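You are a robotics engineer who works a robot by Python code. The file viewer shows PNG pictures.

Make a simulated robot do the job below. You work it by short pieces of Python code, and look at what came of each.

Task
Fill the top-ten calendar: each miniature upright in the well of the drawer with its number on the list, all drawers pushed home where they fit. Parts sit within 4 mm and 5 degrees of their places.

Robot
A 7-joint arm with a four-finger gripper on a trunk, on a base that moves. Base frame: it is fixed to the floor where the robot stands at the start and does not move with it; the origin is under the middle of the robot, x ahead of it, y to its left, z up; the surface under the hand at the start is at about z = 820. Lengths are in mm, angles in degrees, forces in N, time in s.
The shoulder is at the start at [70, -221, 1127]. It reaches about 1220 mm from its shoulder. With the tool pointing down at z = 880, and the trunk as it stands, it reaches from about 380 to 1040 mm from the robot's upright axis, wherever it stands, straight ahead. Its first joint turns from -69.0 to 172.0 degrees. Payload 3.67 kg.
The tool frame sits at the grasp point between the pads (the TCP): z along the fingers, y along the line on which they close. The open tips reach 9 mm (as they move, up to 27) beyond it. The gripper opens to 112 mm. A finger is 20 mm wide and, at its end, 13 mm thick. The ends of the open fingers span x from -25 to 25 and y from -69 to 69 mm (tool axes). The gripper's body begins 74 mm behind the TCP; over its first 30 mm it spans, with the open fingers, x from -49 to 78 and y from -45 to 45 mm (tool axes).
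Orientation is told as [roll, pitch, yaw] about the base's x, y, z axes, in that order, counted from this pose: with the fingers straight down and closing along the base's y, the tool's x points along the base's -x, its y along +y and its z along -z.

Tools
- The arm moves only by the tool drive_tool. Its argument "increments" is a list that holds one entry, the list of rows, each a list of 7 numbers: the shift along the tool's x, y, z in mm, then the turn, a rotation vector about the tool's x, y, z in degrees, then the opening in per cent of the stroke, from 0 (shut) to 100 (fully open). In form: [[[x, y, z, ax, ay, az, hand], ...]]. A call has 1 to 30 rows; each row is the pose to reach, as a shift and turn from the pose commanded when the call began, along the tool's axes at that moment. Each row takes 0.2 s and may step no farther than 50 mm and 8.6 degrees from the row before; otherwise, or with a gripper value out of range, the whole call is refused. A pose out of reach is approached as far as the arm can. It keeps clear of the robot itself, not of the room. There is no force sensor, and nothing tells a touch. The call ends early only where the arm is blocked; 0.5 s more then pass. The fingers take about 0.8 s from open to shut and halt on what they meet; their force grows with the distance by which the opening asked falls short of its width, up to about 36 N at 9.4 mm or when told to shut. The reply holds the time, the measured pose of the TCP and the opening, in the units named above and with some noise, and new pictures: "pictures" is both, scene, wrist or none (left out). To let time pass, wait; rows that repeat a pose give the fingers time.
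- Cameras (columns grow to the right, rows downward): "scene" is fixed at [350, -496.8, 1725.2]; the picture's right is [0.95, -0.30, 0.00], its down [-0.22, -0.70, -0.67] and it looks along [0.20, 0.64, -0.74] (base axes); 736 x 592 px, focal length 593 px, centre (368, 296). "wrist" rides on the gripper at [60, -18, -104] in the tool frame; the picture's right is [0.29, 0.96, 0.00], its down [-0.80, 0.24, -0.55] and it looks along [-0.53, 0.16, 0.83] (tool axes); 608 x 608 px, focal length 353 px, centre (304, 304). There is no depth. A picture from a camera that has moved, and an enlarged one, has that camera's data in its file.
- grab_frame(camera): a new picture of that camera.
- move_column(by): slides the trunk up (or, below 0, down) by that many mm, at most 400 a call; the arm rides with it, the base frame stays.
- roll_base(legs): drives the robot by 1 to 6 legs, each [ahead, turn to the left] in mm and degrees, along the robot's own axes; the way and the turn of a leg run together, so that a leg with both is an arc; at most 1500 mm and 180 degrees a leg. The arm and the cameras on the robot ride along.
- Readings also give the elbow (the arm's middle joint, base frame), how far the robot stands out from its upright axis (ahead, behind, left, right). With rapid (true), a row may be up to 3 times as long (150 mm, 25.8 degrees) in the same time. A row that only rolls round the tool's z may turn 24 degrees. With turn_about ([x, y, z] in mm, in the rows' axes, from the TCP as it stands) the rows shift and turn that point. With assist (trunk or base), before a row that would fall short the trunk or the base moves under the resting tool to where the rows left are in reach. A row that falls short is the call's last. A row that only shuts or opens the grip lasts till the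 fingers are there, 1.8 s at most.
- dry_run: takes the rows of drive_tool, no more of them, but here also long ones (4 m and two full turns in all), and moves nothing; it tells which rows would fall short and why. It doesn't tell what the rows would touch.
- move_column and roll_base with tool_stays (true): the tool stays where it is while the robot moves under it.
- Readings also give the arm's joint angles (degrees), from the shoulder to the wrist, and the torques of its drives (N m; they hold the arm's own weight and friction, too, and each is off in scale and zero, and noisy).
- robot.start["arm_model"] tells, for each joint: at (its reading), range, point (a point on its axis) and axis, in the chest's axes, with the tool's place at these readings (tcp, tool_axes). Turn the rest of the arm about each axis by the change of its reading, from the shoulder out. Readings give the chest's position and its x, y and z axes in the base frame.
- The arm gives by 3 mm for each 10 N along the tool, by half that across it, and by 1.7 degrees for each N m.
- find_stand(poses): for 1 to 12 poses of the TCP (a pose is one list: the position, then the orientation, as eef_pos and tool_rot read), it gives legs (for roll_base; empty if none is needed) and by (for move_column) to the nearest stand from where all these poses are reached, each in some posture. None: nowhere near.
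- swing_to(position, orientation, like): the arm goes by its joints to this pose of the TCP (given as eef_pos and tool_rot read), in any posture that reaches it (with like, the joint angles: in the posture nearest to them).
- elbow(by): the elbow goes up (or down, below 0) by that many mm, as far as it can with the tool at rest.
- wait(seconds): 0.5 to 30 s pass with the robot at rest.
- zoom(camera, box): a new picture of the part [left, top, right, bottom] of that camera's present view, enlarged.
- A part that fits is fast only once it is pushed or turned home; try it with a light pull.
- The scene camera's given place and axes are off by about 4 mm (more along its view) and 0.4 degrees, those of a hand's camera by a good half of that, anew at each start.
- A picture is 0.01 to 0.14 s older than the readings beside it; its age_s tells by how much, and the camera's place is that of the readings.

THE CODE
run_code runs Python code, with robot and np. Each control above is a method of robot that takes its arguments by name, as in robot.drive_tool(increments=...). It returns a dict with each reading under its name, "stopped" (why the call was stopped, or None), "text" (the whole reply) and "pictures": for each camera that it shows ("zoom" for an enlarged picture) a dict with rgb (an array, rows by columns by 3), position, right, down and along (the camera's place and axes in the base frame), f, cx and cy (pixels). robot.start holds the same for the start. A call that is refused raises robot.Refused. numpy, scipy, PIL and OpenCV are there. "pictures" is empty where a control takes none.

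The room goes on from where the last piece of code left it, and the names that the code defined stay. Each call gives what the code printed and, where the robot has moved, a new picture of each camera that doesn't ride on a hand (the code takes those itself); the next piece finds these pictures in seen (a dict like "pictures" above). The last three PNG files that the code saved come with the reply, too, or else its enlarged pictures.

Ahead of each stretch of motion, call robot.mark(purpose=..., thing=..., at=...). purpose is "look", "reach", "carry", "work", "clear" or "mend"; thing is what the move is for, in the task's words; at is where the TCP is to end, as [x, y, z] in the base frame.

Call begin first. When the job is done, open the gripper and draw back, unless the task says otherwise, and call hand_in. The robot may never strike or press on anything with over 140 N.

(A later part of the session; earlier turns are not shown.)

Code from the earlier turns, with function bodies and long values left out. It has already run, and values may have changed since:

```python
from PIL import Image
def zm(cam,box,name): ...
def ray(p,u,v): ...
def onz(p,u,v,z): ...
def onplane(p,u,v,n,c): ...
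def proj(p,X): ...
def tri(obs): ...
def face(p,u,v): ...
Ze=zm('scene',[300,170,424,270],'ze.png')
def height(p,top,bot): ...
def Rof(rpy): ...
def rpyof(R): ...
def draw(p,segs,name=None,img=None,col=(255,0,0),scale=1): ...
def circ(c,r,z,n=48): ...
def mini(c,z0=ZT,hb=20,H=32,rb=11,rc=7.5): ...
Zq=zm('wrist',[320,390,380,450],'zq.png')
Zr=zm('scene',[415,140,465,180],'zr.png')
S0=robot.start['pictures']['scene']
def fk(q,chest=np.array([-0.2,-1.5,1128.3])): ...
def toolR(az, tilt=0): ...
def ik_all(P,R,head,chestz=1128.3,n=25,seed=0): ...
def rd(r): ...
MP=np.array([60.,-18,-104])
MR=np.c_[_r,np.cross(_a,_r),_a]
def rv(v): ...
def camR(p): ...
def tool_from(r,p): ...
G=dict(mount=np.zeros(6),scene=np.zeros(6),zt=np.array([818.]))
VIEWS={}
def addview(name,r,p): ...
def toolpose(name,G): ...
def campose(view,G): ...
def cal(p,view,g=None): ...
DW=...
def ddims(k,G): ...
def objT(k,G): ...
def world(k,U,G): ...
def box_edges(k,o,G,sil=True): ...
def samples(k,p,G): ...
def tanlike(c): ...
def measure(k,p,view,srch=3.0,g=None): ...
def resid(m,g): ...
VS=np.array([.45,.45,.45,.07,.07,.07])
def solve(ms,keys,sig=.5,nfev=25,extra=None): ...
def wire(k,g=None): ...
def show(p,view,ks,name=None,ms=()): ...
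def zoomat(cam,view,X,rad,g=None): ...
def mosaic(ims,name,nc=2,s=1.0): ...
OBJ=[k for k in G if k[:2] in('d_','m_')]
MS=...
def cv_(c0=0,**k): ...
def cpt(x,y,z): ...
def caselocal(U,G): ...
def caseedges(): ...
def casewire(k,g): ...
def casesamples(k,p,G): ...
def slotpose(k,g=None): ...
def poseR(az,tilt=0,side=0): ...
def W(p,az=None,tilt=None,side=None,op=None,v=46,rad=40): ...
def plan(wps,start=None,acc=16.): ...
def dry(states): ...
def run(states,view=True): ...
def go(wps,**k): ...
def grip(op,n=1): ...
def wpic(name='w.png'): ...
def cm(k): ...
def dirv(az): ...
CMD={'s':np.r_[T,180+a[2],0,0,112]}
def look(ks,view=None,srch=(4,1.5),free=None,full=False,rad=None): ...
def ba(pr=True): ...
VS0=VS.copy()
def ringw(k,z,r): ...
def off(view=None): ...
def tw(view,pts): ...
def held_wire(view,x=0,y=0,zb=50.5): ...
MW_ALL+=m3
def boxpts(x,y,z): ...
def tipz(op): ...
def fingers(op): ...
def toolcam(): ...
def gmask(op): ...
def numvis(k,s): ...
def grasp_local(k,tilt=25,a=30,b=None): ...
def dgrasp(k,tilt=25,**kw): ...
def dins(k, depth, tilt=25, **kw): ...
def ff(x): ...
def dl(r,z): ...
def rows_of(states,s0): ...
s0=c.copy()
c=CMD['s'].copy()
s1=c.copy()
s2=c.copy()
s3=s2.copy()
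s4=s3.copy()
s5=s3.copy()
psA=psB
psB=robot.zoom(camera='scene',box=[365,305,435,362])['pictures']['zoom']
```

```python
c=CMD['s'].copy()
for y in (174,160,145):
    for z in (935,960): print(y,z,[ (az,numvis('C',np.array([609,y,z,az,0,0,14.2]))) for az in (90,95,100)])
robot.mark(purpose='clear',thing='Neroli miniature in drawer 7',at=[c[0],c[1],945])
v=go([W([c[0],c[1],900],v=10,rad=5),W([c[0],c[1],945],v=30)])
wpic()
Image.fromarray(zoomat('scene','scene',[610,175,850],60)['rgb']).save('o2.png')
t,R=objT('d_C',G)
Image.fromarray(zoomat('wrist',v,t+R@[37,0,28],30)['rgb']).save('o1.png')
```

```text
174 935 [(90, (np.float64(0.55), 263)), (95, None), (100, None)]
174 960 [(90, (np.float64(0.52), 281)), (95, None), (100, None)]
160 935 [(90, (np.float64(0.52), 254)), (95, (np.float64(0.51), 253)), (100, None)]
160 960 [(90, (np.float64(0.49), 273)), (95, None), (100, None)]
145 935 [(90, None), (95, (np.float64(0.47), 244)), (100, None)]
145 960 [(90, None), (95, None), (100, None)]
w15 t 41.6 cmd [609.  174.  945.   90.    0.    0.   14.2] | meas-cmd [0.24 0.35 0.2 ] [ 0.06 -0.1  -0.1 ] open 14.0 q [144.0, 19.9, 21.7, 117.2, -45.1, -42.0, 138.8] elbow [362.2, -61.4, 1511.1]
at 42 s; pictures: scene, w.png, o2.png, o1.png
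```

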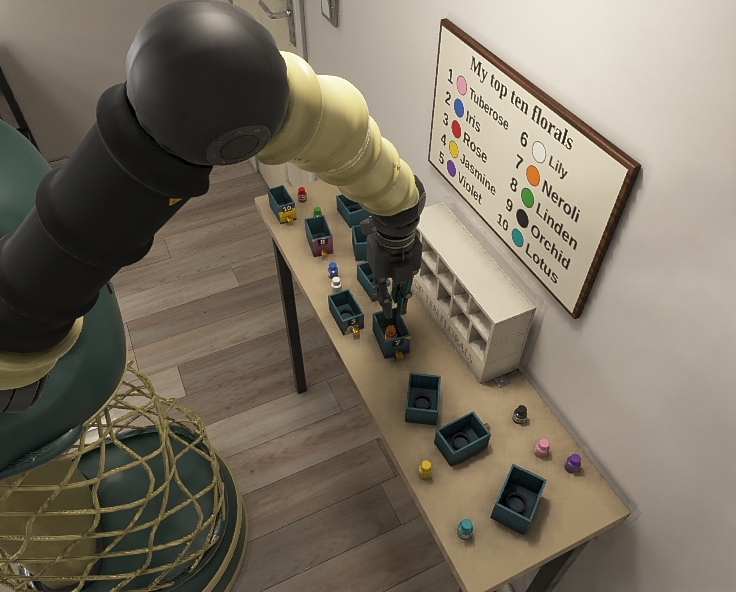

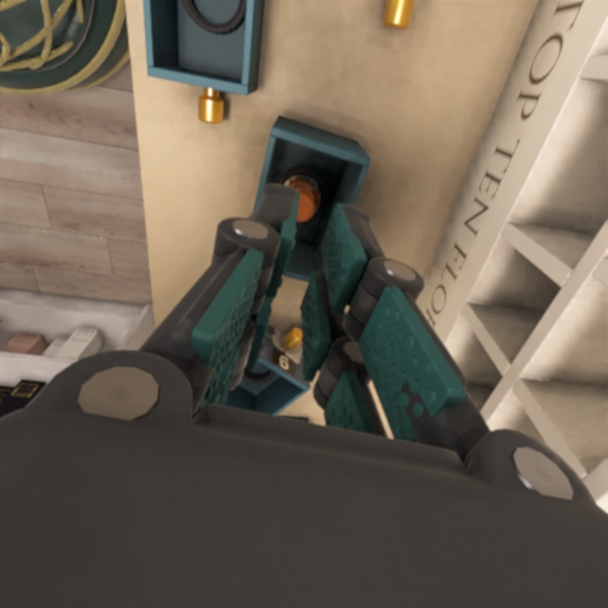

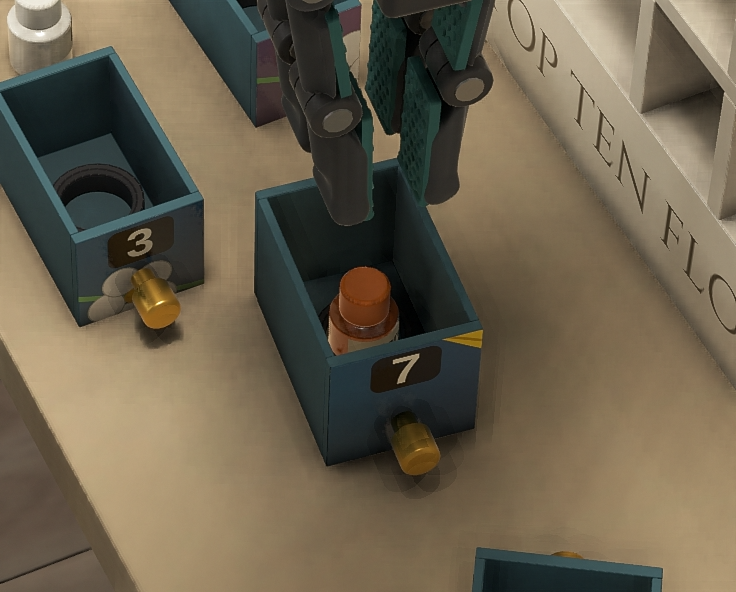

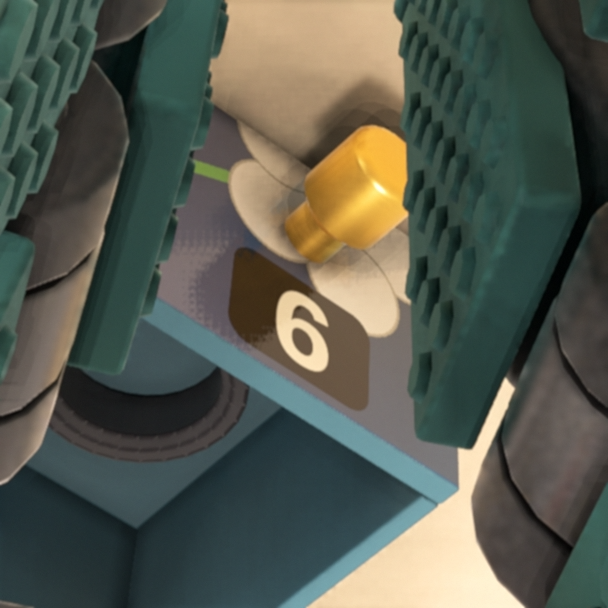

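```python
lib4=r'''
def gridbox(x,y,z,st=6):
    ax=[np.linspace(a,b,max(int(np.ceil((b-a)/st))+1,2)) for a,b in (x,y,z)]
    P=np.array(np.meshgrid(*ax,indexing='ij')).reshape(3,-1).T
    on=np.zeros(len(P),bool)
    for i,(a,b) in enumerate((x,y,z)): on|=np.isclose(P[:,i],a)|np.isclose(P[:,i],b)
    return P[on]
_F=gridbox((5,25),(0,1),(0,62),4); _F=np.r_[_F,[[x,f,d] for x in (5,25) for f in (.33,.66) for d in np.linspace(0,62,16)],[[x,f,0] for x in np.linspace(5,25,6) for f in (.33,.66)]]
_a=np.linspace(0,2*np.pi,24,endpoint=False)
_cam=gridbox((-16,16),(-16,16),(-31,0))@MR.T+MP
_B=np.r_[gridbox((-31,31),(-45,45),(-145,-74),9),gridbox((-49,-31),(-22,22),(-122,-80),9),_cam,
   np.concatenate([np.c_[r*np.cos(_a),r*np.sin(_a),np.full(24,z)] for z,r in ((-160,42),(-180,47),(-200,52),(-221,55),(-245,50))])]
def gpts(op):
    h=op/2;tz=tipz(op);d=_F[:,2];t=13.2+np.clip(d-8,0,42)*.22
    x=_F[:,0]+(_F[:,0]-15)*.15*np.clip(d/45,0,1)
    f=np.c_[x,h+_F[:,1]*t,tz-d]
    pr=gridbox((5,25),(0,1),(0,1),10); pr=np.array([[x,(1-s)*(h+1+k*19)+s*(14+k*21),(1-s)*(tz-62)-s*76] for x in (4,15,26) for k in (0,.5,1) for s in np.linspace(0,1,7)])
    f=np.r_[f,pr]
    return np.r_[np.concatenate([f*[sx,sy,1] for sx in(-1,1) for sy in(-1,1)]),_B]
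def sdbox(L,lo,hi):
    c=(np.array(lo)+hi)/2;h=(np.array(hi)-lo)/2;q=np.abs(L-c)-h
    return np.linalg.norm(np.maximum(q,0),axis=1)+np.minimum(q.max(1),0)
def sdcyl(L,r,z0,z1):
    q=np.c_[np.hypot(L[:,0],L[:,1])-r,np.abs(L[:,2]-(z0+z1)/2)-(z1-z0)/2]
    return np.linalg.norm(np.maximum(q,0),axis=1)+np.minimum(q.max(1),0)
ONTABLE=set(OBJ)-{'m_orange'}; INCASE=set(); WALL=[97.]
def envd(P,skip=()):
    o={}
    for k in ONTABLE:
        if k in skip: continue
        t,R=objT(k,G)
        if np.abs(P[::25]-t).max(1).min()>130: continue
        L=(P-t)@R
        if k[0]=='m': o[k]=min(sdcyl(L,11,0,20).min(),sdcyl(L,8,0,32.5).min())
        else:
            w,h=DW[k[2:]];w/=2;h+=1
            o[k]=min(sdbox(L,a,b).min() for a,b in (([-37.5,-w,0],[37.5,-w+3,h]),([-37.5,w-3,0],[37.5,w,h]),([-37.5,-w,0],[-33.5,w,h]),([33.5,-w,0],[37.5,w,h]),([37,-6,9],[56,6,24])))
    t,R=objT('case',G);L=(P-t)@R
    if 'case' not in skip: o['case']=sdbox(L,[0,-152.5,0],[81,152.5,173.5]).min()
    o['wall']=WALL[0]-L[:,0].max(); o['board']=sdbox(L,[83,-245,212],[110,245,510]).min(); o['table']=L[:,2].min()
    for k in INCASE:
        if 'k_'+k in skip: continue
        c=(slotpose(k)-t)@R; z=c[2]-(DW[k][1]+4)/2
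        o['k_'+k]=sdbox(L,[0,c[1]-6,z+9],[19,c[1]+6,z+24]).min()
    return o
def clear(states,skip=(),held=None,thr=12,sub=2):
    st=np.atleast_2d(states)
    if len(st)>1: st=np.array([a+(b-a)*f for a,b in zip(st[:-1],st[1:]) for f in np.arange(sub)/sub]+[st[-1]])
    best={}
    for i,s in enumerate(st):
        R=poseR(*s[3:6]);P=gpts(max(s[6],0) if held is None else held[0])@R.T+s[:3]
        o=envd(P,skip)
        if held is not None and held[1] is not None: o.update({'held:'+k:v for k,v in envd(held[1]@R.T+s[:3],skip).items()})
        for k,d in o.items():
            if d<best.get(k,(thr,))[0]: best[k]=(round(float(d),1),round(i/sub,1))
    return best
def refit(k,p=None):
    p=p or zoomat('scene','scene',objT(k,G)[0]+[0,0,22],60)
    for s in (4,1.5): m=measure(k,p,'scene',s); solve([m],[k])
    print(k,G[k],len(m['x']),np.median(np.abs(resid(m,G))).round(2)); return p,m
def retire(k):
    # keep old measurements of k under a frozen name
    nk=k+'@%d'%len([x for x in G if x.startswith(k+'@')]); G[nk]=G[k].copy()
    for m in list(MS.values())+MW_ALL:
        if m and m['k']==k: m['k']=nk
'''
exec(lib4)
retire('d_7'); G['d_7']=np.array([609,174,-90.]); p,m=refit('d_7'); MS['d_7b']=m
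NUM={'C':9}
for az in (115,120,125,130):
    b=cm('m_black'); s=np.r_[b[:2],871.5,az,0,0,28]; h=s.copy();h[2]=925
    print(az,clear(s,thr=25),[(j,numvis(j,h),numvis(j,np.r_[s[:6],12])) for j in 'DE'])
Zw=zm('scene',[600,140,660,190],'o1.png')
```

```text
d_7 [609.38 174.35 -90.06] 39 0.04
115 {'m_black': (6.1, 0.0), 'case': (16.2, 0.0), 'wall': (20.3, 0.0), 'board': (6.3, 0.0), 'table': (24.7, 0.0)} [('D', (np.float64(0.25), 190), (np.float64(0.34), 141)), ('E', (np.float64(0.49), 233), None)]
120 {'m_black': (6.1, 0.0), 'case': (23.6, 0.0), 'wall': (20.8, 0.0), 'board': (6.8, 0.0), 'table': (24.7, 0.0)} [('D', (np.float64(0.23), 188), (np.float64(0.31), 139)), ('E', (np.float64(0.47), 231), (np.float64(0.56), 195))]
125 {'m_pink': (23.8, 0.0), 'm_black': (6.1, 0.0), 'wall': (20.4, 0.0), 'board': (6.4, 0.0), 'table': (24.7, 0.0)} [('D', (np.float64(0.21), 187), (np.float64(0.28), 136)), ('E', (np.float64(0.45), 228), (np.float64(0.54), 191))]
130 {'m_pink': (22.3, 0.0), 'm_black': (6.1, 0.0), 'd_D': (24.9, 0.0), 'wall': (20.3, 0.0), 'board': (6.3, 0.0), 'table': (24.7, 0.0)} [('D', (np.float64(0.19), 185), (np.float64(0.26), 134)), ('E', (np.float64(0.43), 225), None)]
at 42 s; pictures: o1.png
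```

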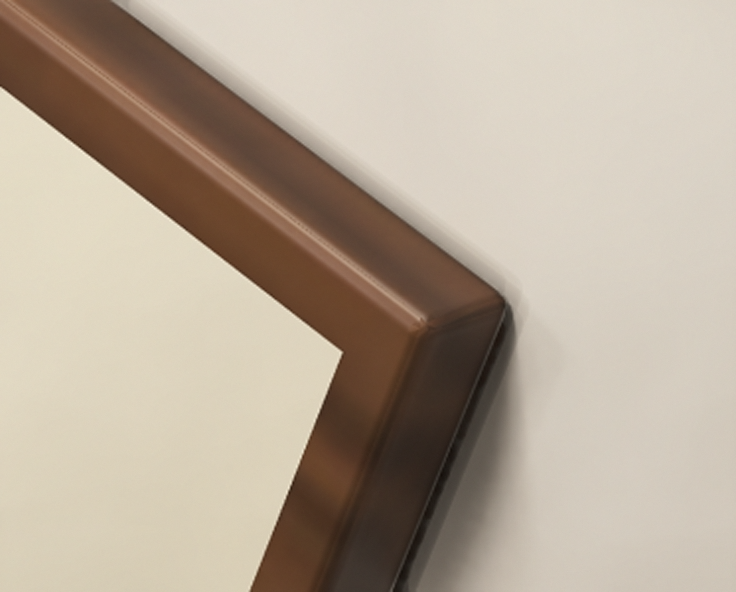

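```python
t,R=objT('case',G); loc=lambda X:R.T@(X-t)
X,er=tri([(cal(Zq,'w0'),308,290),(cal(Zr,'scene'),216,292)]); print(loc(X),er)
q=cal(Zw,'scene'); nn=R[:,0]
A=onplane(q,426,324,nn,nn@X); print(loc(A)); B=onz(q,506,298,A[2]); print(loc(B))
print('table back',loc(onz(cal(S0,'scene'),628,516,G['zt'][0])),loc(onz(cal(Ze,'scene'),376,0,G['zt'][0])))
T,Rt=toolpose(CMD['view'],G)
p=zoomat('scene','scene',T+[0,0,200],110)
q=cal(p,'scene'); c=T+[0,0,221]; d=(c-q['position']);d/=np.linalg.norm(d);a=np.cross(d,[0,0,1]);a/=np.linalg.norm(a);b=np.cross(d,a)
an=np.linspace(0,2*np.pi,50)[:,None]
draw(q,[c+r*(a*np.cos(an)+b*np.sin(an)) for r in (45,55)],'o1.png')
```

```text
[ 82.47 219.44 227.31] [0.12613157580798226, 0.12613157580772313]
[  82.47 -227.31  495.05]
[  92.69 -227.28  495.05]
table back [  75.57 -455.09    0.  ] [ 83.48 533.49   0.  ]
at 42 s; pictures: o1.png
```

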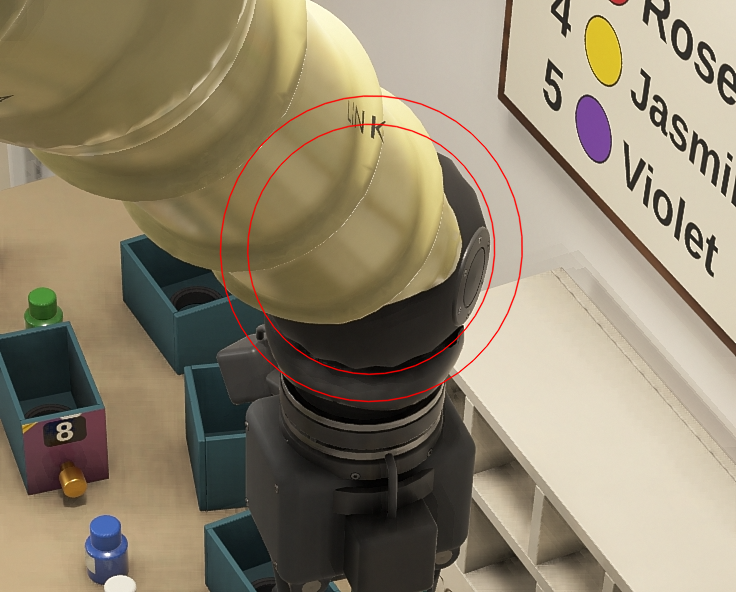

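```python
lib4=lib4.replace("((-160,42),(-180,47),(-200,52),(-221,55),(-245,50))","((-160,40),(-180,42),(-200,45),(-221,48),(-245,46))").replace("o['wall']=WALL[0]-L[:,0].max(); o['board']=sdbox(L,[83,-245,212],[110,245,510]).min()","Lw=L.copy();Lw[:,0]-=.008*L[:,1]; o['wall']=WALL[0]-Lw[:,0].max(); o['board']=sdbox(Lw,[81.5,-232,212],[110,235,500]).min()").replace("WALL=[97.]","WALL=[92.]")
exec(lib4)
b=cm('m_black'); c=CMD['s']
wps=[W([625,60,960],az=103,op=28,rad=60),W([700,-55,962],az=120,rad=50),W([b[0]-1,b[1]-1,960],rad=22),W([b[0]-1,b[1]-1,915],v=22)]
st=plan(wps); print(len(st),clear(st,thr=25))
robot.mark(purpose='reach',thing='Orchid miniature (black)',at=[b[0],b[1],871.6])
if min(x[0] for x in clear(st,thr=25).values())>6:
    v=go(wps); wpic()
    ims=[]
    for k in 'DE':
        t,R=objT('d_'+k,G); ims.append(np.rot90(zoomat('wrist',v,t+R@[37,0,28],30)['rgb'],2))
    mosaic(ims,'o1.png')
    VS[:]=[1,1,1,.1,.1,.1]; ms=look(['m_black','m_pink','d_D','d_E','d_C'],srch=(3,1.5)); VS[:]=VS0
    mosaic([show(VIEWS[v]['ps'][m['k']],v,[m['k']],ms=[m]) for m in ms],'o2.png',s=.6); print(off())
```

```text
11 {'board': (12.3, 10.0), 'wall': (16.0, 10.0)}
w16 t 44.3 cmd [764.16 -56.05 915.   120.     0.     0.    28.  ] | meas-cmd [ 1.25  2.12 -1.15] [ 0.21 -0.02  0.14] open 27.3 q [133.0, 38.7, 21.0, 93.2, -52.7, -56.0, 86.7] elbow [381.7, -211.3, 1384.9]
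w16 [ 0.03  1.64  0.42 -0.    0.01  0.02] [('m_black', 40, 0.15), ('d_D', 9, 0.03), ('d_E', 14, 0.04)]
[ 1.28  3.76 -0.73]
at 44 s; pictures: scene, w.png, o1.png, o2.png
```

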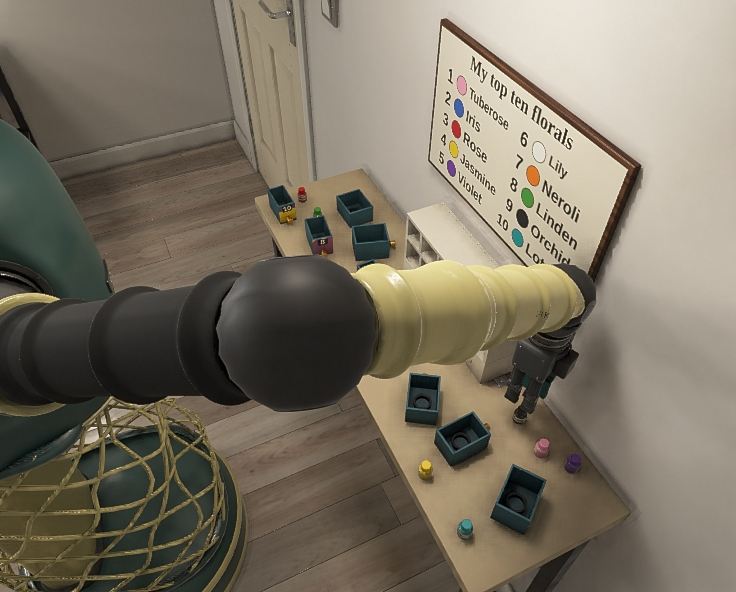

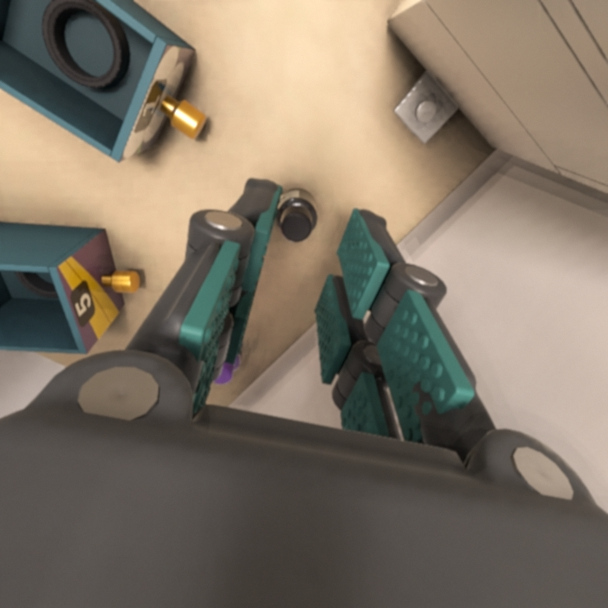

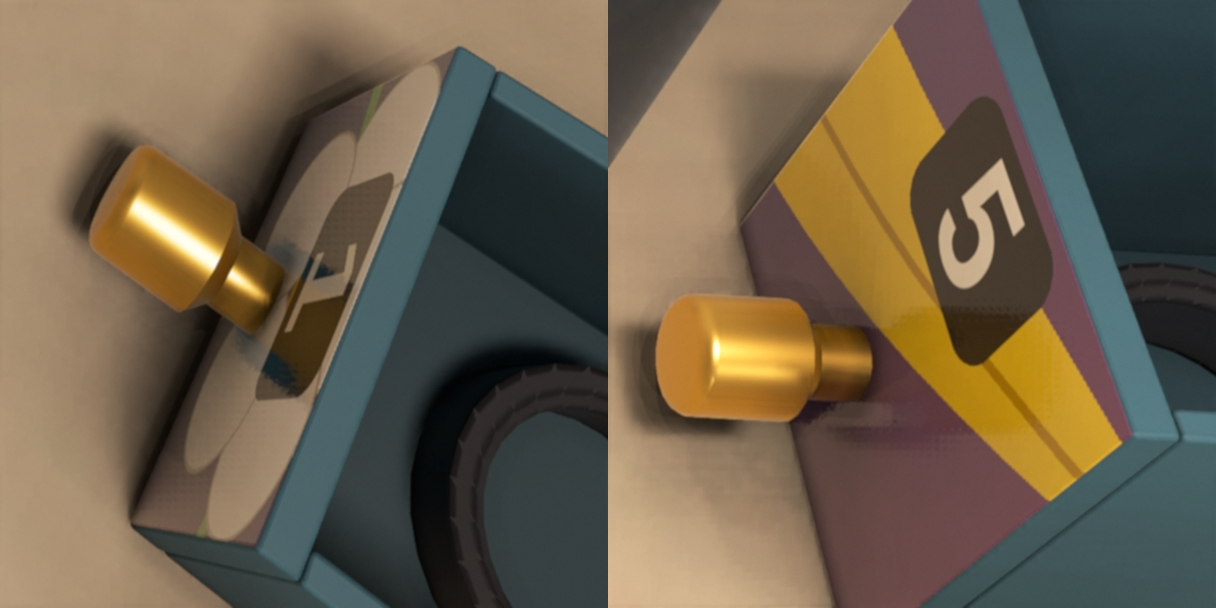

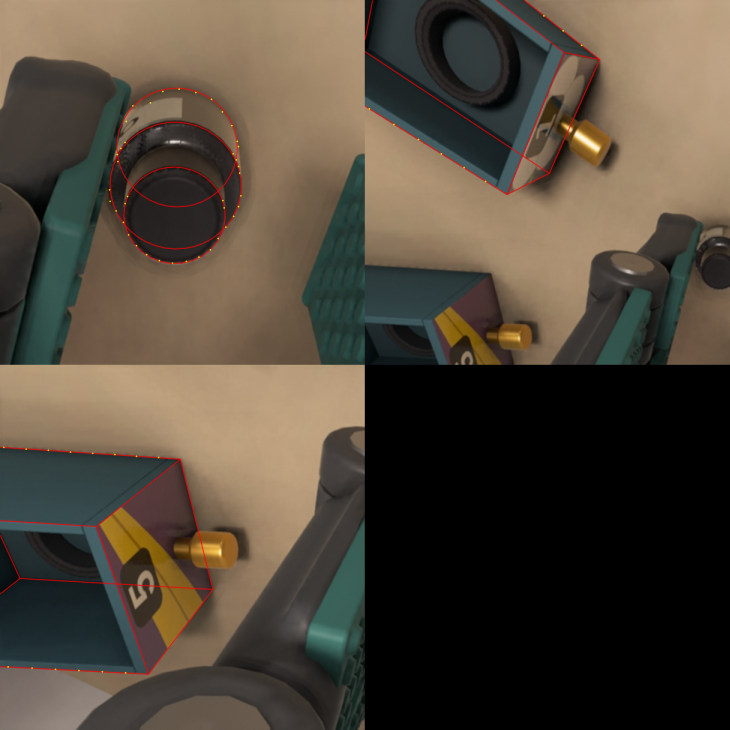

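```python
NUM.update(D=1,E=5)
MW_ALL+=ms; ba(); print(off())
def see(ks,srch=(3,1.5),keep=True,sig=1.):
    VS[:]=[sig,sig,sig,.1,.1,.1]
    try: ms=look(ks,srch=srch)
    finally: VS[:]=VS0
    if keep: MW_ALL.extend(ms)
    print('offset',off()); return ms
b=cm('m_black'); tgt=b+[0,0,51.8]-off()
st=plan([W(tgt+[0,0,25],v=20,rad=10),W(tgt,v=14)])
s=st[-1].copy(); s[6]=4
v=run(list(st)+[s])
p=zm('wrist',[250,180,370,300],'o1.png'); draw(cal(p,v),held_wire(v,zb=51.8),'o1.png')
ms=see(['d_D','d_E'])
```

```text
scene [ 1.46  6.76 -2.36  0.09 -0.1  -0.04] [0.84 0.66 0.86 0.03 0.03 0.04]
mount [ 1.4   0.77 -1.01 -0.03  0.07 -0.09] [0.23 0.22 0.4  0.05 0.05 0.05]
zt [819.3] [0.53]
case [711.97 181.41   7.51] [0.34 0.32 0.04]
{'v_w0': [-0.4, -0.2, 0.2, 0.0, 0.0, 0.0], 'v_w1': [0.3, -0.0, 0.2, -0.0, -0.0, 0.1], 'v_w16': [0.0, 0.7, 0.1, 0.0, 0.0, -0.0], 'v_w2': [0.3, 0.4, -0.6, -0.0, -0.0, -0.0], 'v_w3': [-0.3, -0.1, 0.1, -0.0, 0.0, 0.0], 'v_w4': [0.1, -0.8, 0.0, 0.0, -0.0, -0.0]}
[ 1.25  2.77 -1.04]
w17 t 46.2 cmd [763.87 -58.69 872.15 120.     0.     0.     4.  ] | meas-cmd [-0.05  0.54  0.55] [ 0.28 -0.05  0.13] open 11.6 q [130.0, 39.0, 20.8, 93.0, -54.1, -53.1, 87.1] elbow [397.9, -212.5, 1367.7]
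w17 [ 0.29  0.86  0.56 -0.01  0.   -0.  ] [('d_D', 4, 0.07), ('d_E', 5, 0.02)]
offset [0.24 1.4  1.11]
at 46 s; pictures: scene, o1.png
```

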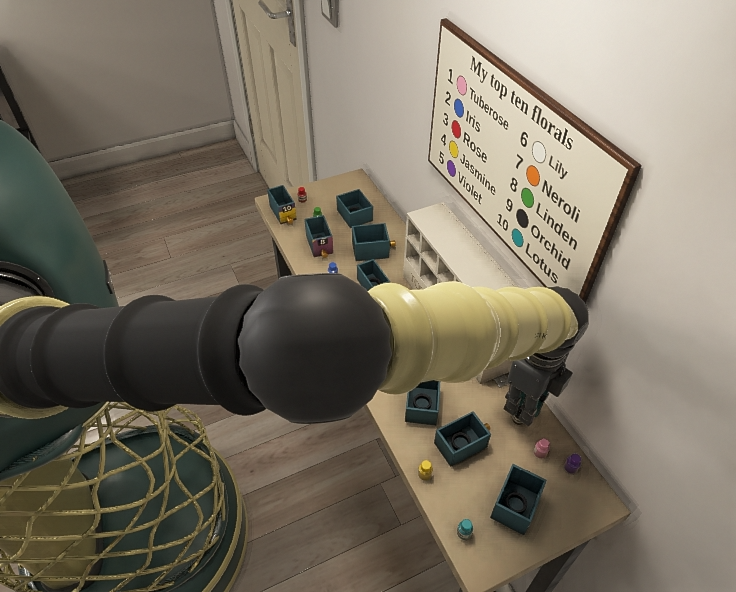

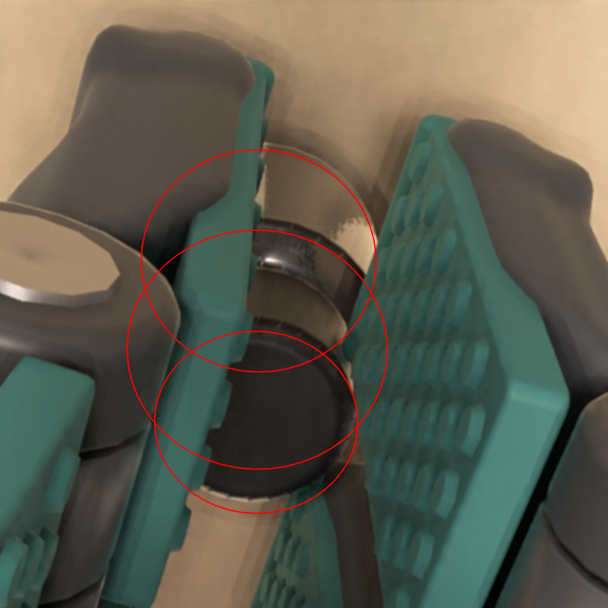

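```python
ONTABLE.discard('m_black')
def mpts(x,zb): return np.concatenate([circ([x,0],11,z,12) for z in (zb,zb-19)])
d=cm('d_C'); az=G['d_C'][2]; c=CMD['s']; ZB=53.6
wps=[W([c[0]-2,c[1],945],rad=30),W([680,-45,950],az=98,rad=50),W([d[0]-.7,d[1]-1,950],az=az,rad=25),W([d[0]-.7,d[1]-1,921],v=20)]
st=plan(wps); cl=clear(st,held=(12,mpts(0,ZB)),thr=20); print(len(st),cl)
print(clear(np.r_[d[:2],876,az,0,0,15.5],thr=25))
robot.mark(purpose='carry',thing='Orchid miniature to the well of drawer 9',at=[d[0],d[1],877])
if min(x[0] for k,x in cl.items() if k not in('held:table','held:d_C'))>6:
    v=go(wps); wpic()
    ms=see(['d_C','d_7','d_D','m_yellow'])
    p=zm('wrist',[250,180,370,300],'o2.png'); im=draw(cal(p,v),held_wire(v,zb=ZB))
    mosaic([im,show(VIEWS[v]['ps']['d_C'],v,['d_C'],ms=ms[:1])],'o2.png')
```

```text
12 {'wall': (16.7, 0.0), 'board': (13.8, 0.0), 'held:table': (7.9, 0.0), 'held:d_C': (14.2, 11.0)}
{'d_C': (2.8, 0.0)}
w18 t 49.0 cmd [614.33  19.78 921.    64.62   0.     0.     4.  ] | meas-cmd [0.67 0.82 0.54] [-0.13 -0.09  0.12] open 11.6 q [147.6, 27.4, 7.1, 117.4, -45.8, -39.3, 149.2] elbow [330.0, -136.0, 1498.0]
w18 [ 0.18  0.12 -0.2   0.02  0.   -0.02] [('d_C', 10, 0.04), ('d_D', 8, 0.07), ('m_yellow', 34, 0.11)]
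offset [0.86 0.93 0.34]
at 49 s; pictures: scene, w.png, o2.png
```

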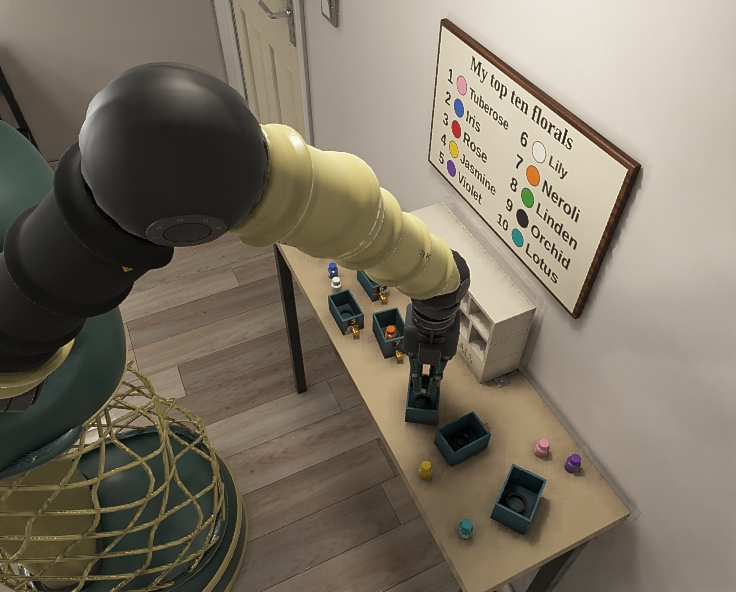

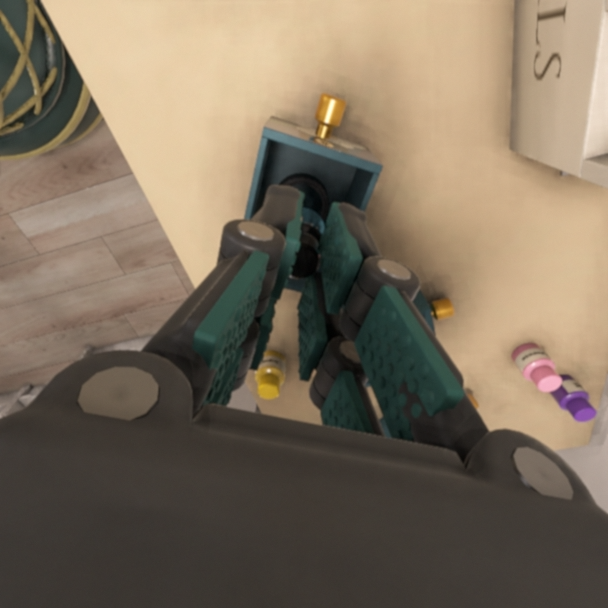

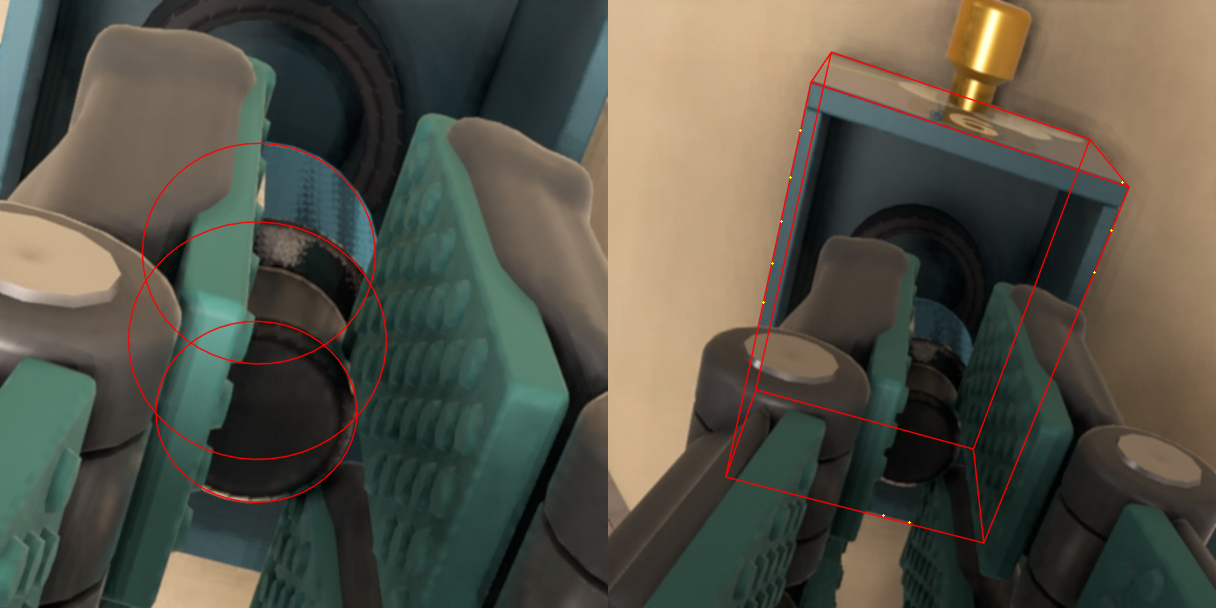

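```python
d=cm('d_C'); f=off(); tgt=d+[0,0,53.8+3+1.2]-f
st=plan([W(tgt+[0,0,25],v=18,rad=8),W(tgt,v=10)])
s=st[-1].copy(); s[6]=15.5
v=run(list(st)+[s])
ms=see(['d_C','m_yellow'],keep=False); T,R=toolpose(v,G); print('well in tool',R.T@(d-T))
p=zm('wrist',[220,120,420,320],'o1.png')
Image.fromarray(zoomat('scene','scene',d+[0,0,30],50)['rgb']).save('o2.png')
```

```text
w19 t 50.6 cmd [614.17  19.84 876.96  64.62   0.     0.    15.5 ] | meas-cmd [ 0.43  0.91 -0.3 ] [-0.08 -0.02  0.17] open 15.1 q [143.4, 26.2, 6.2, 117.5, -47.5, -34.5, 150.6] elbow [359.7, -122.3, 1479.8]
w19 [-0.49 -0.55  0.67  0.01  0.   -0.03] [('d_C', 11, 0.07), ('m_yellow', 16, 0.18)]
offset [-0.06  0.36  0.37]
well in tool [ 0.97  0.54 58.03]
at 51 s; pictures: scene, o1.png, o2.png
```

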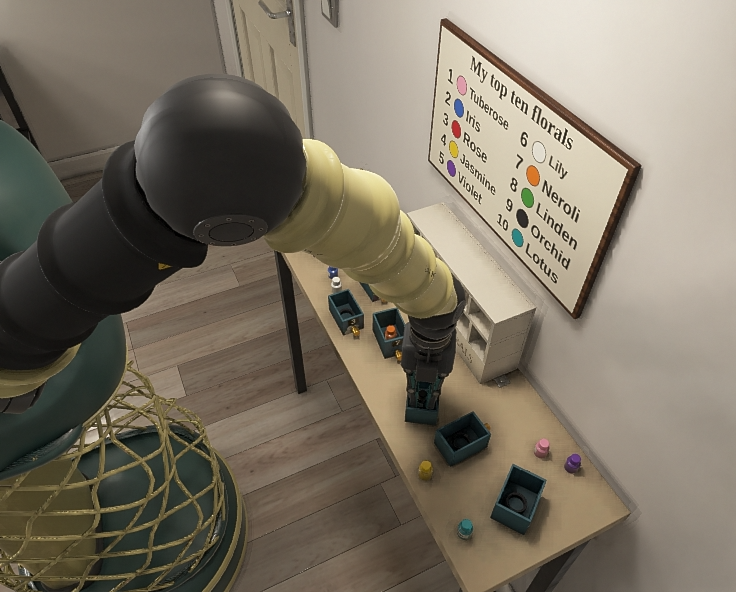

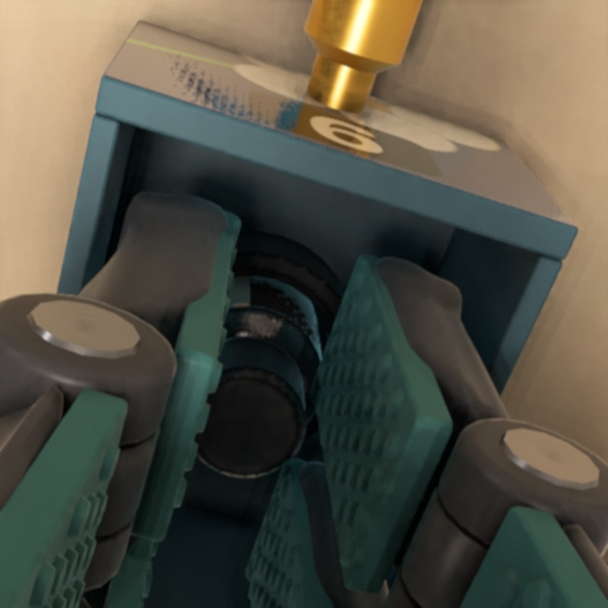

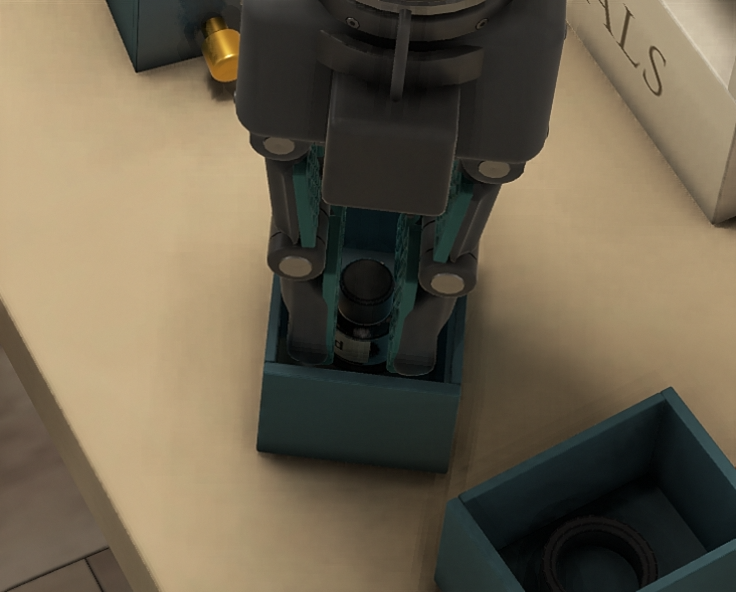

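```python
def gate(st,zclear,op,lag=2):
    # keep the present opening until the tips are out, then change it in one step
    st=np.array(st); i=int(np.argmax(st[:,2]>zclear))+lag
    st[:,6]=CMD['s'][6]; st[min(i,len(st)-1):,6]=op; return st
def safe(st,thr=5,ignore=(),**k):
    cl=clear(st,**k); bad={a:b for a,b in cl.items() if b[0]<thr and a not in ignore}
    d=dry(st); print(len(st),'rows; clear',cl,'' if 'every row is in reach' in d else d)
    if bad or 'every row is in reach' not in d: raise RuntimeError('not safe %s'%bad)
    return st
b=cm('m_pink'); c=CMD['s']
wps=[W([c[0],c[1],905],v=18,rad=4),W([c[0],c[1],945],rad=30),W([700,-80,950],az=120,rad=50),W([b[0]-.6,b[1]-1,945],az=150,rad=22),W([b[0]-.6,b[1]-1,905],v=18)]
st=safe(gate(plan(wps),905,28),ignore=('d_C',),thr=5)
robot.mark(purpose='reach',thing='Tuberose miniature (pink)',at=[b[0],b[1],871])
v=run(st); wpic()
ms=see(['m_pink','m_violet','d_D','d_E'])
Image.fromarray(zoomat('scene','scene',cm('d_C')+[0,0,20],50)['rgb']).save('o2.png')
```

```text
16 rows; clear {'d_C': (3.2, 0.0)} 
w20 t 54.3 cmd [ 769.06 -125.04  905.    150.      0.      0.     28.  ] | meas-cmd [1.28 0.61 0.36] [ 0.18 -0.13 -0.1 ] open 27.7 q [131.1, 46.2, 24.2, 89.6, -58.2, -60.5, 53.3] elbow [363.7, -264.9, 1345.4]
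w20 [ 0.15  1.29 -0.5   0.    0.01  0.07] [('m_pink', 38, 0.2), ('m_violet', 18, 0.13), ('d_E', 9, 0.08)]
offset [ 1.42  1.9  -0.13]
at 54 s; pictures: scene, w.png, o2.png
```

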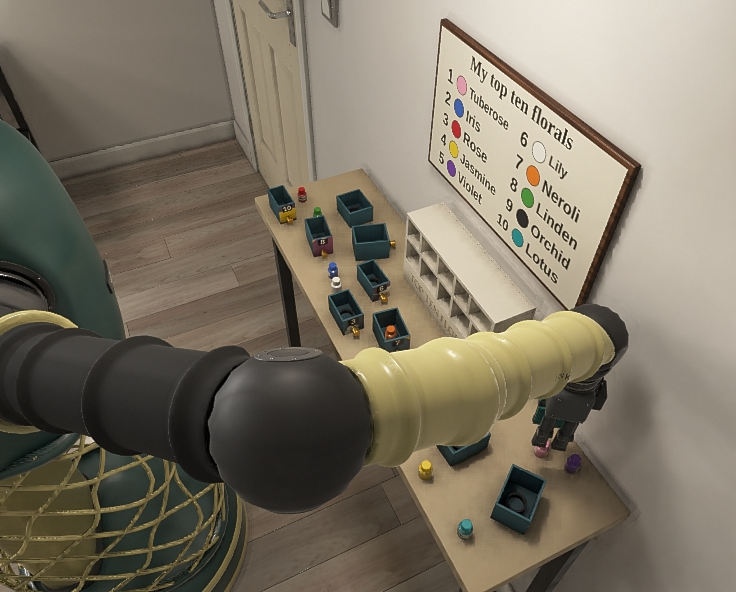

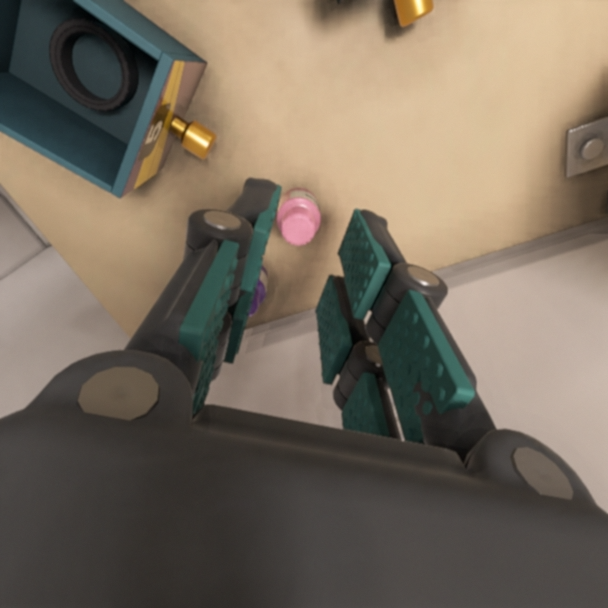

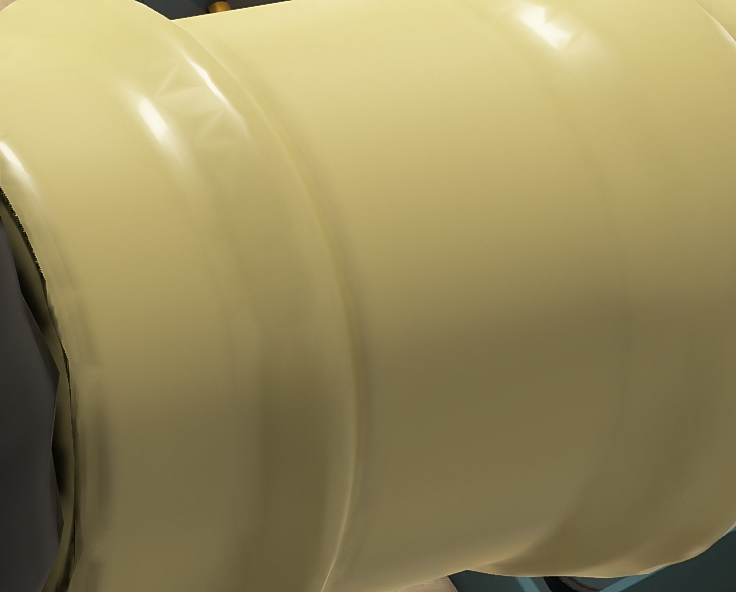

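```python
def pick(k,zb=52.5,x=0,op=4):
    b=cm(k); c=CMD['s']; R=poseR(*c[3:6]); tgt=b-R@[x,0,zb]-off()
    st=plan([W(tgt,v=13)]); s=st[-1].copy(); s[6]=op
    v=run(list(st)+[s]); ONTABLE.discard(k); return v
def heldcheck(x,zb,name=None):
    v=CMD['view']; p=zoomat('wrist',v,tw(v,[[x,0,zb-18]])[0],25)
    return draw(cal(p,v),held_wire(v,x=x,zb=zb),name)
v=pick('m_pink'); im0=heldcheck(0,52.5)
assert 10.5<CMD['r']['gripper_width']<13
d=cm('d_D'); az=G['d_D'][2]+180; c=CMD['s']
wps=[W([c[0]-2,c[1],945],rad=30),W([d[0]-.6,d[1]-.8,948],az=az,rad=25),W([d[0]-.6,d[1]-.8,921],v=18)]
st=safe(plan(wps),held=(12,mpts(0,53)),ignore=('held:table',))
robot.mark(purpose='carry',thing='Tuberose miniature to the well of drawer 1',at=[d[0],d[1],877])
v=run(st); wpic()
ms=see(['d_D','d_C','d_E','m_yellow'])
mosaic([im0,heldcheck(0,52.5),show(VIEWS[v]['ps']['d_D'],v,['d_D'],ms=ms[:1])],'o2.png',nc=3,s=.8)
```

```text
w21 t 56.3 cmd [ 768.23 -125.94  871.94  150.      0.      0.      4.  ] | meas-cmd [-0.06  0.79 -0.43] [ 0.15 -0.07 -0.11] open 11.7 q [128.9, 45.9, 23.3, 89.8, -58.6, -57.5, 53.4] elbow [374.7, -264.7, 1334.8]
10 rows; clear {'held:table': (8.4, 0.0), 'held:d_D': (11.8, 9.0)} 
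w22 t 58.7 cmd [648.32 -71.75 921.   191.35   0.     0.     4.  ] | meas-cmd [-0.37 -0.24 -0.81] [ 0.   -0.18 -0.11] open 11.7 q [140.8, 54.2, 23.9, 110.6, -69.6, -62.4, 28.2] elbow [292.2, -318.9, 1352.2]
w22 [ 0.75  1.38 -0.14  0.06  0.    0.04] [('d_D', 23, 0.21), ('d_C', 42, 0.13), ('d_E', 32, 0.03), ('m_yellow', 24, 0.34)]
offset [ 0.38  1.14 -0.95]
at 59 s; pictures: scene, w.png, o2.png
```

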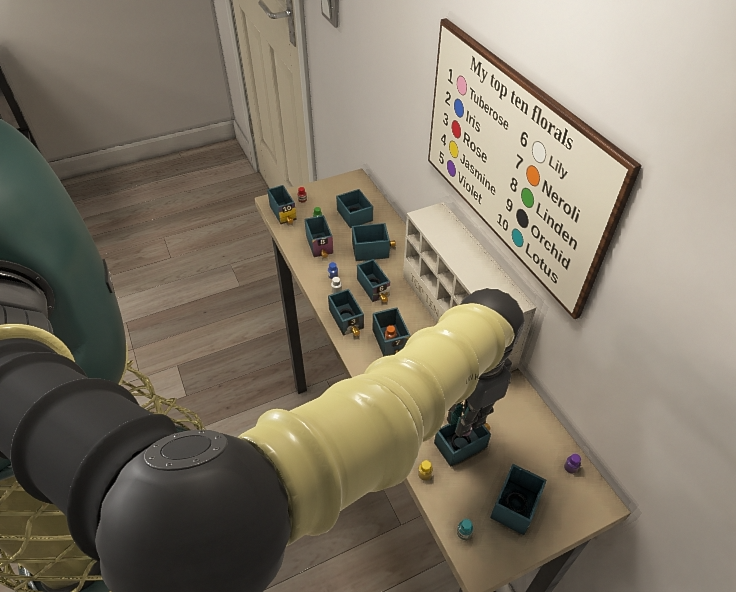

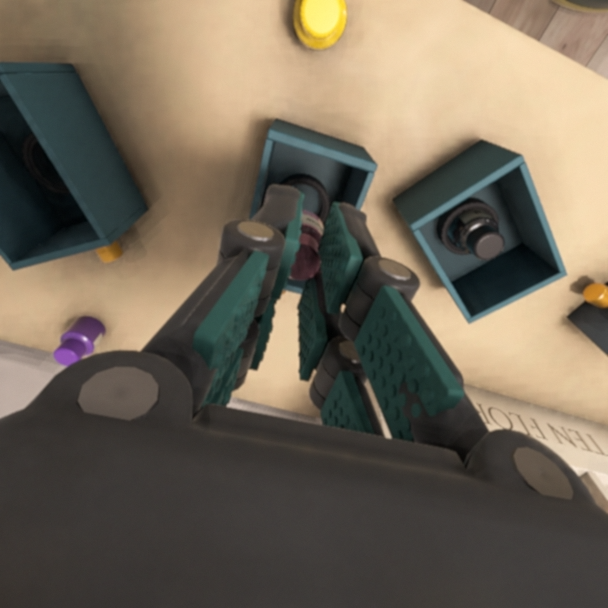

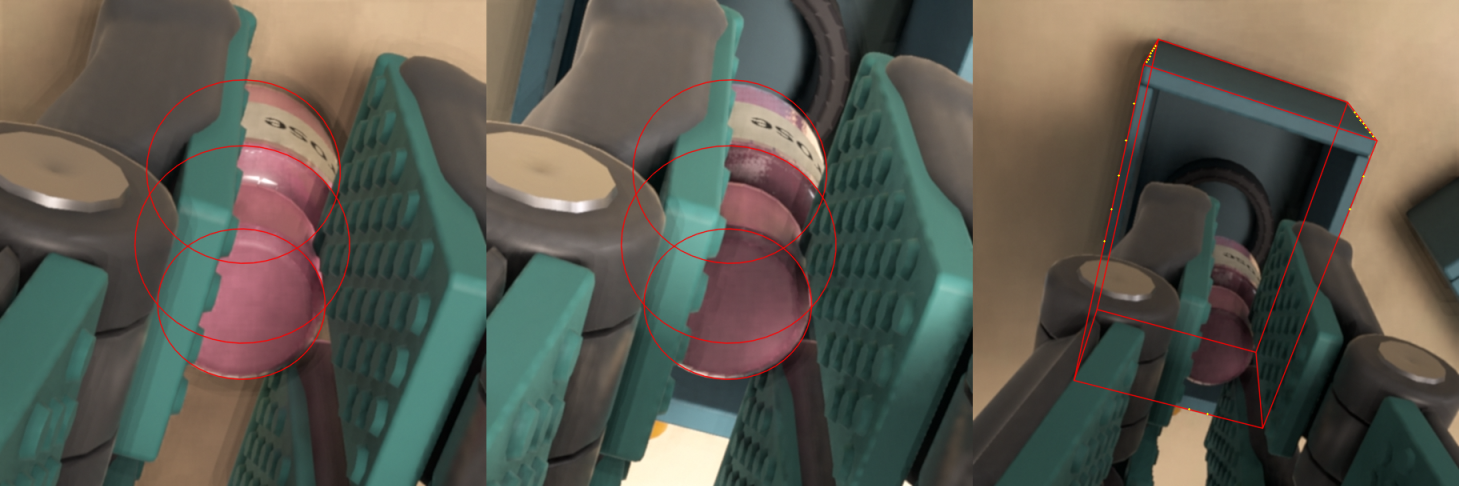

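```python
def place(k,zb,x=0,op=15.5,gap=1.5):
    d=cm(k); c=CMD['s']; R=poseR(*c[3:6]); tgt=d+[0,0,3+gap]-R@[x,0,zb]-off()
    st=plan([W(tgt+[0,0,25],v=18,rad=8),W(tgt,v=10)]); s=st[-1].copy(); s[6]=op
    v=run(list(st)+[s])
    p=zoomat('wrist',v,tw(v,[[x,0,zb-18]])[0],42); Image.fromarray(p['rgb']).save('o1.png')
    T,R=toolpose(v,G); print('well in tool',R.T@(d-T)); return v
v=place('d_D',52.5,op=14.5,gap=2.5)
```

```text
w23 t 60.5 cmd [648.54 -72.09 878.25 191.35   0.     0.    14.5 ] | meas-cmd [ 0.2  -0.13 -0.92] [-0.01 -0.09 -0.25] open 13.9 q [137.3, 53.6, 23.1, 110.4, -71.5, -58.6, 29.2] elbow [308.2, -313.7, 1339.3]
well in tool [-0.33  1.24 58.03]
at 61 s; pictures: scene, o1.png
```

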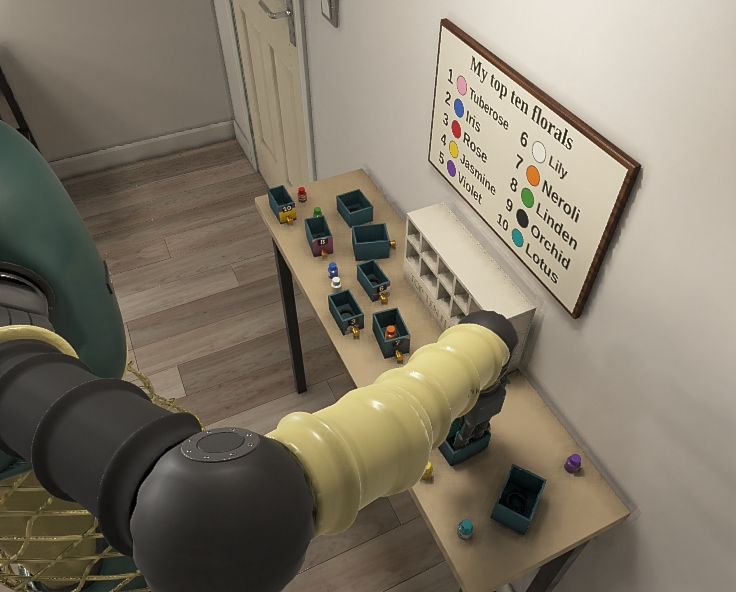

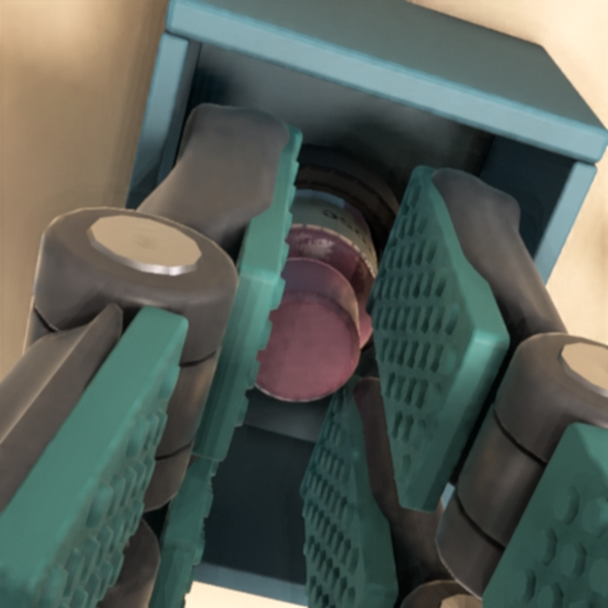

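```python
p=zoomat('wrist',v,tw(v,[[0,0,35]])[0],25); im0=draw(cal(p,v),held_wire(v,zb=55))
b=cm('m_violet'); c=CMD['s']; Rv=poseR(100,0,7); gv=b+[0,0,29]-Rv@[0,0,23.3]
print(clear(np.r_[gv,100,0,7,26],thr=25))
hv=gv-Rv[:,2]*34-[.6,1,0]
wps=[W([c[0],c[1],905],v=18,rad=4),W([c[0],c[1],945],rad=30),W(hv-Rv[:,2]*45,az=100,side=7,rad=25),W(hv,v=18)]
st=safe(gate(plan(wps),905,26),ignore=('d_D',),thr=5)
robot.mark(purpose='reach',thing='Violet miniature (purple)',at=list(gv))
v=run(st); wpic()
ms=see(['m_violet','d_E'])
mosaic([im0,zoomat('scene','scene',gv+[0,0,60],120)['rgb']],'o2.png')
```

```text
{'m_violet': (4.5, 0.0), 'wall': (8.3, 0.0), 'table': (22.1, 0.0)}
17 rows; clear {'d_D': (0.5, 0.0)} 
w24 t 64.4 cmd [ 796.81 -165.26  905.18  100.      0.      7.     26.  ] | meas-cmd [ 0.2  -0.04  0.35] [-0.03  0.05 -0.05] open 26.2 q [133.7, 44.3, 16.4, 87.2, -53.1, -51.0, 96.6] elbow [360.0, -254.6, 1363.0]
w24 [ 0.72  0.75  0.42  0.01 -0.02 -0.02] [('m_violet', 30, 0.2), ('d_E', 7, 0.1)]
offset [0.92 0.71 0.77]
at 64 s; pictures: scene, w.png, o2.png
```

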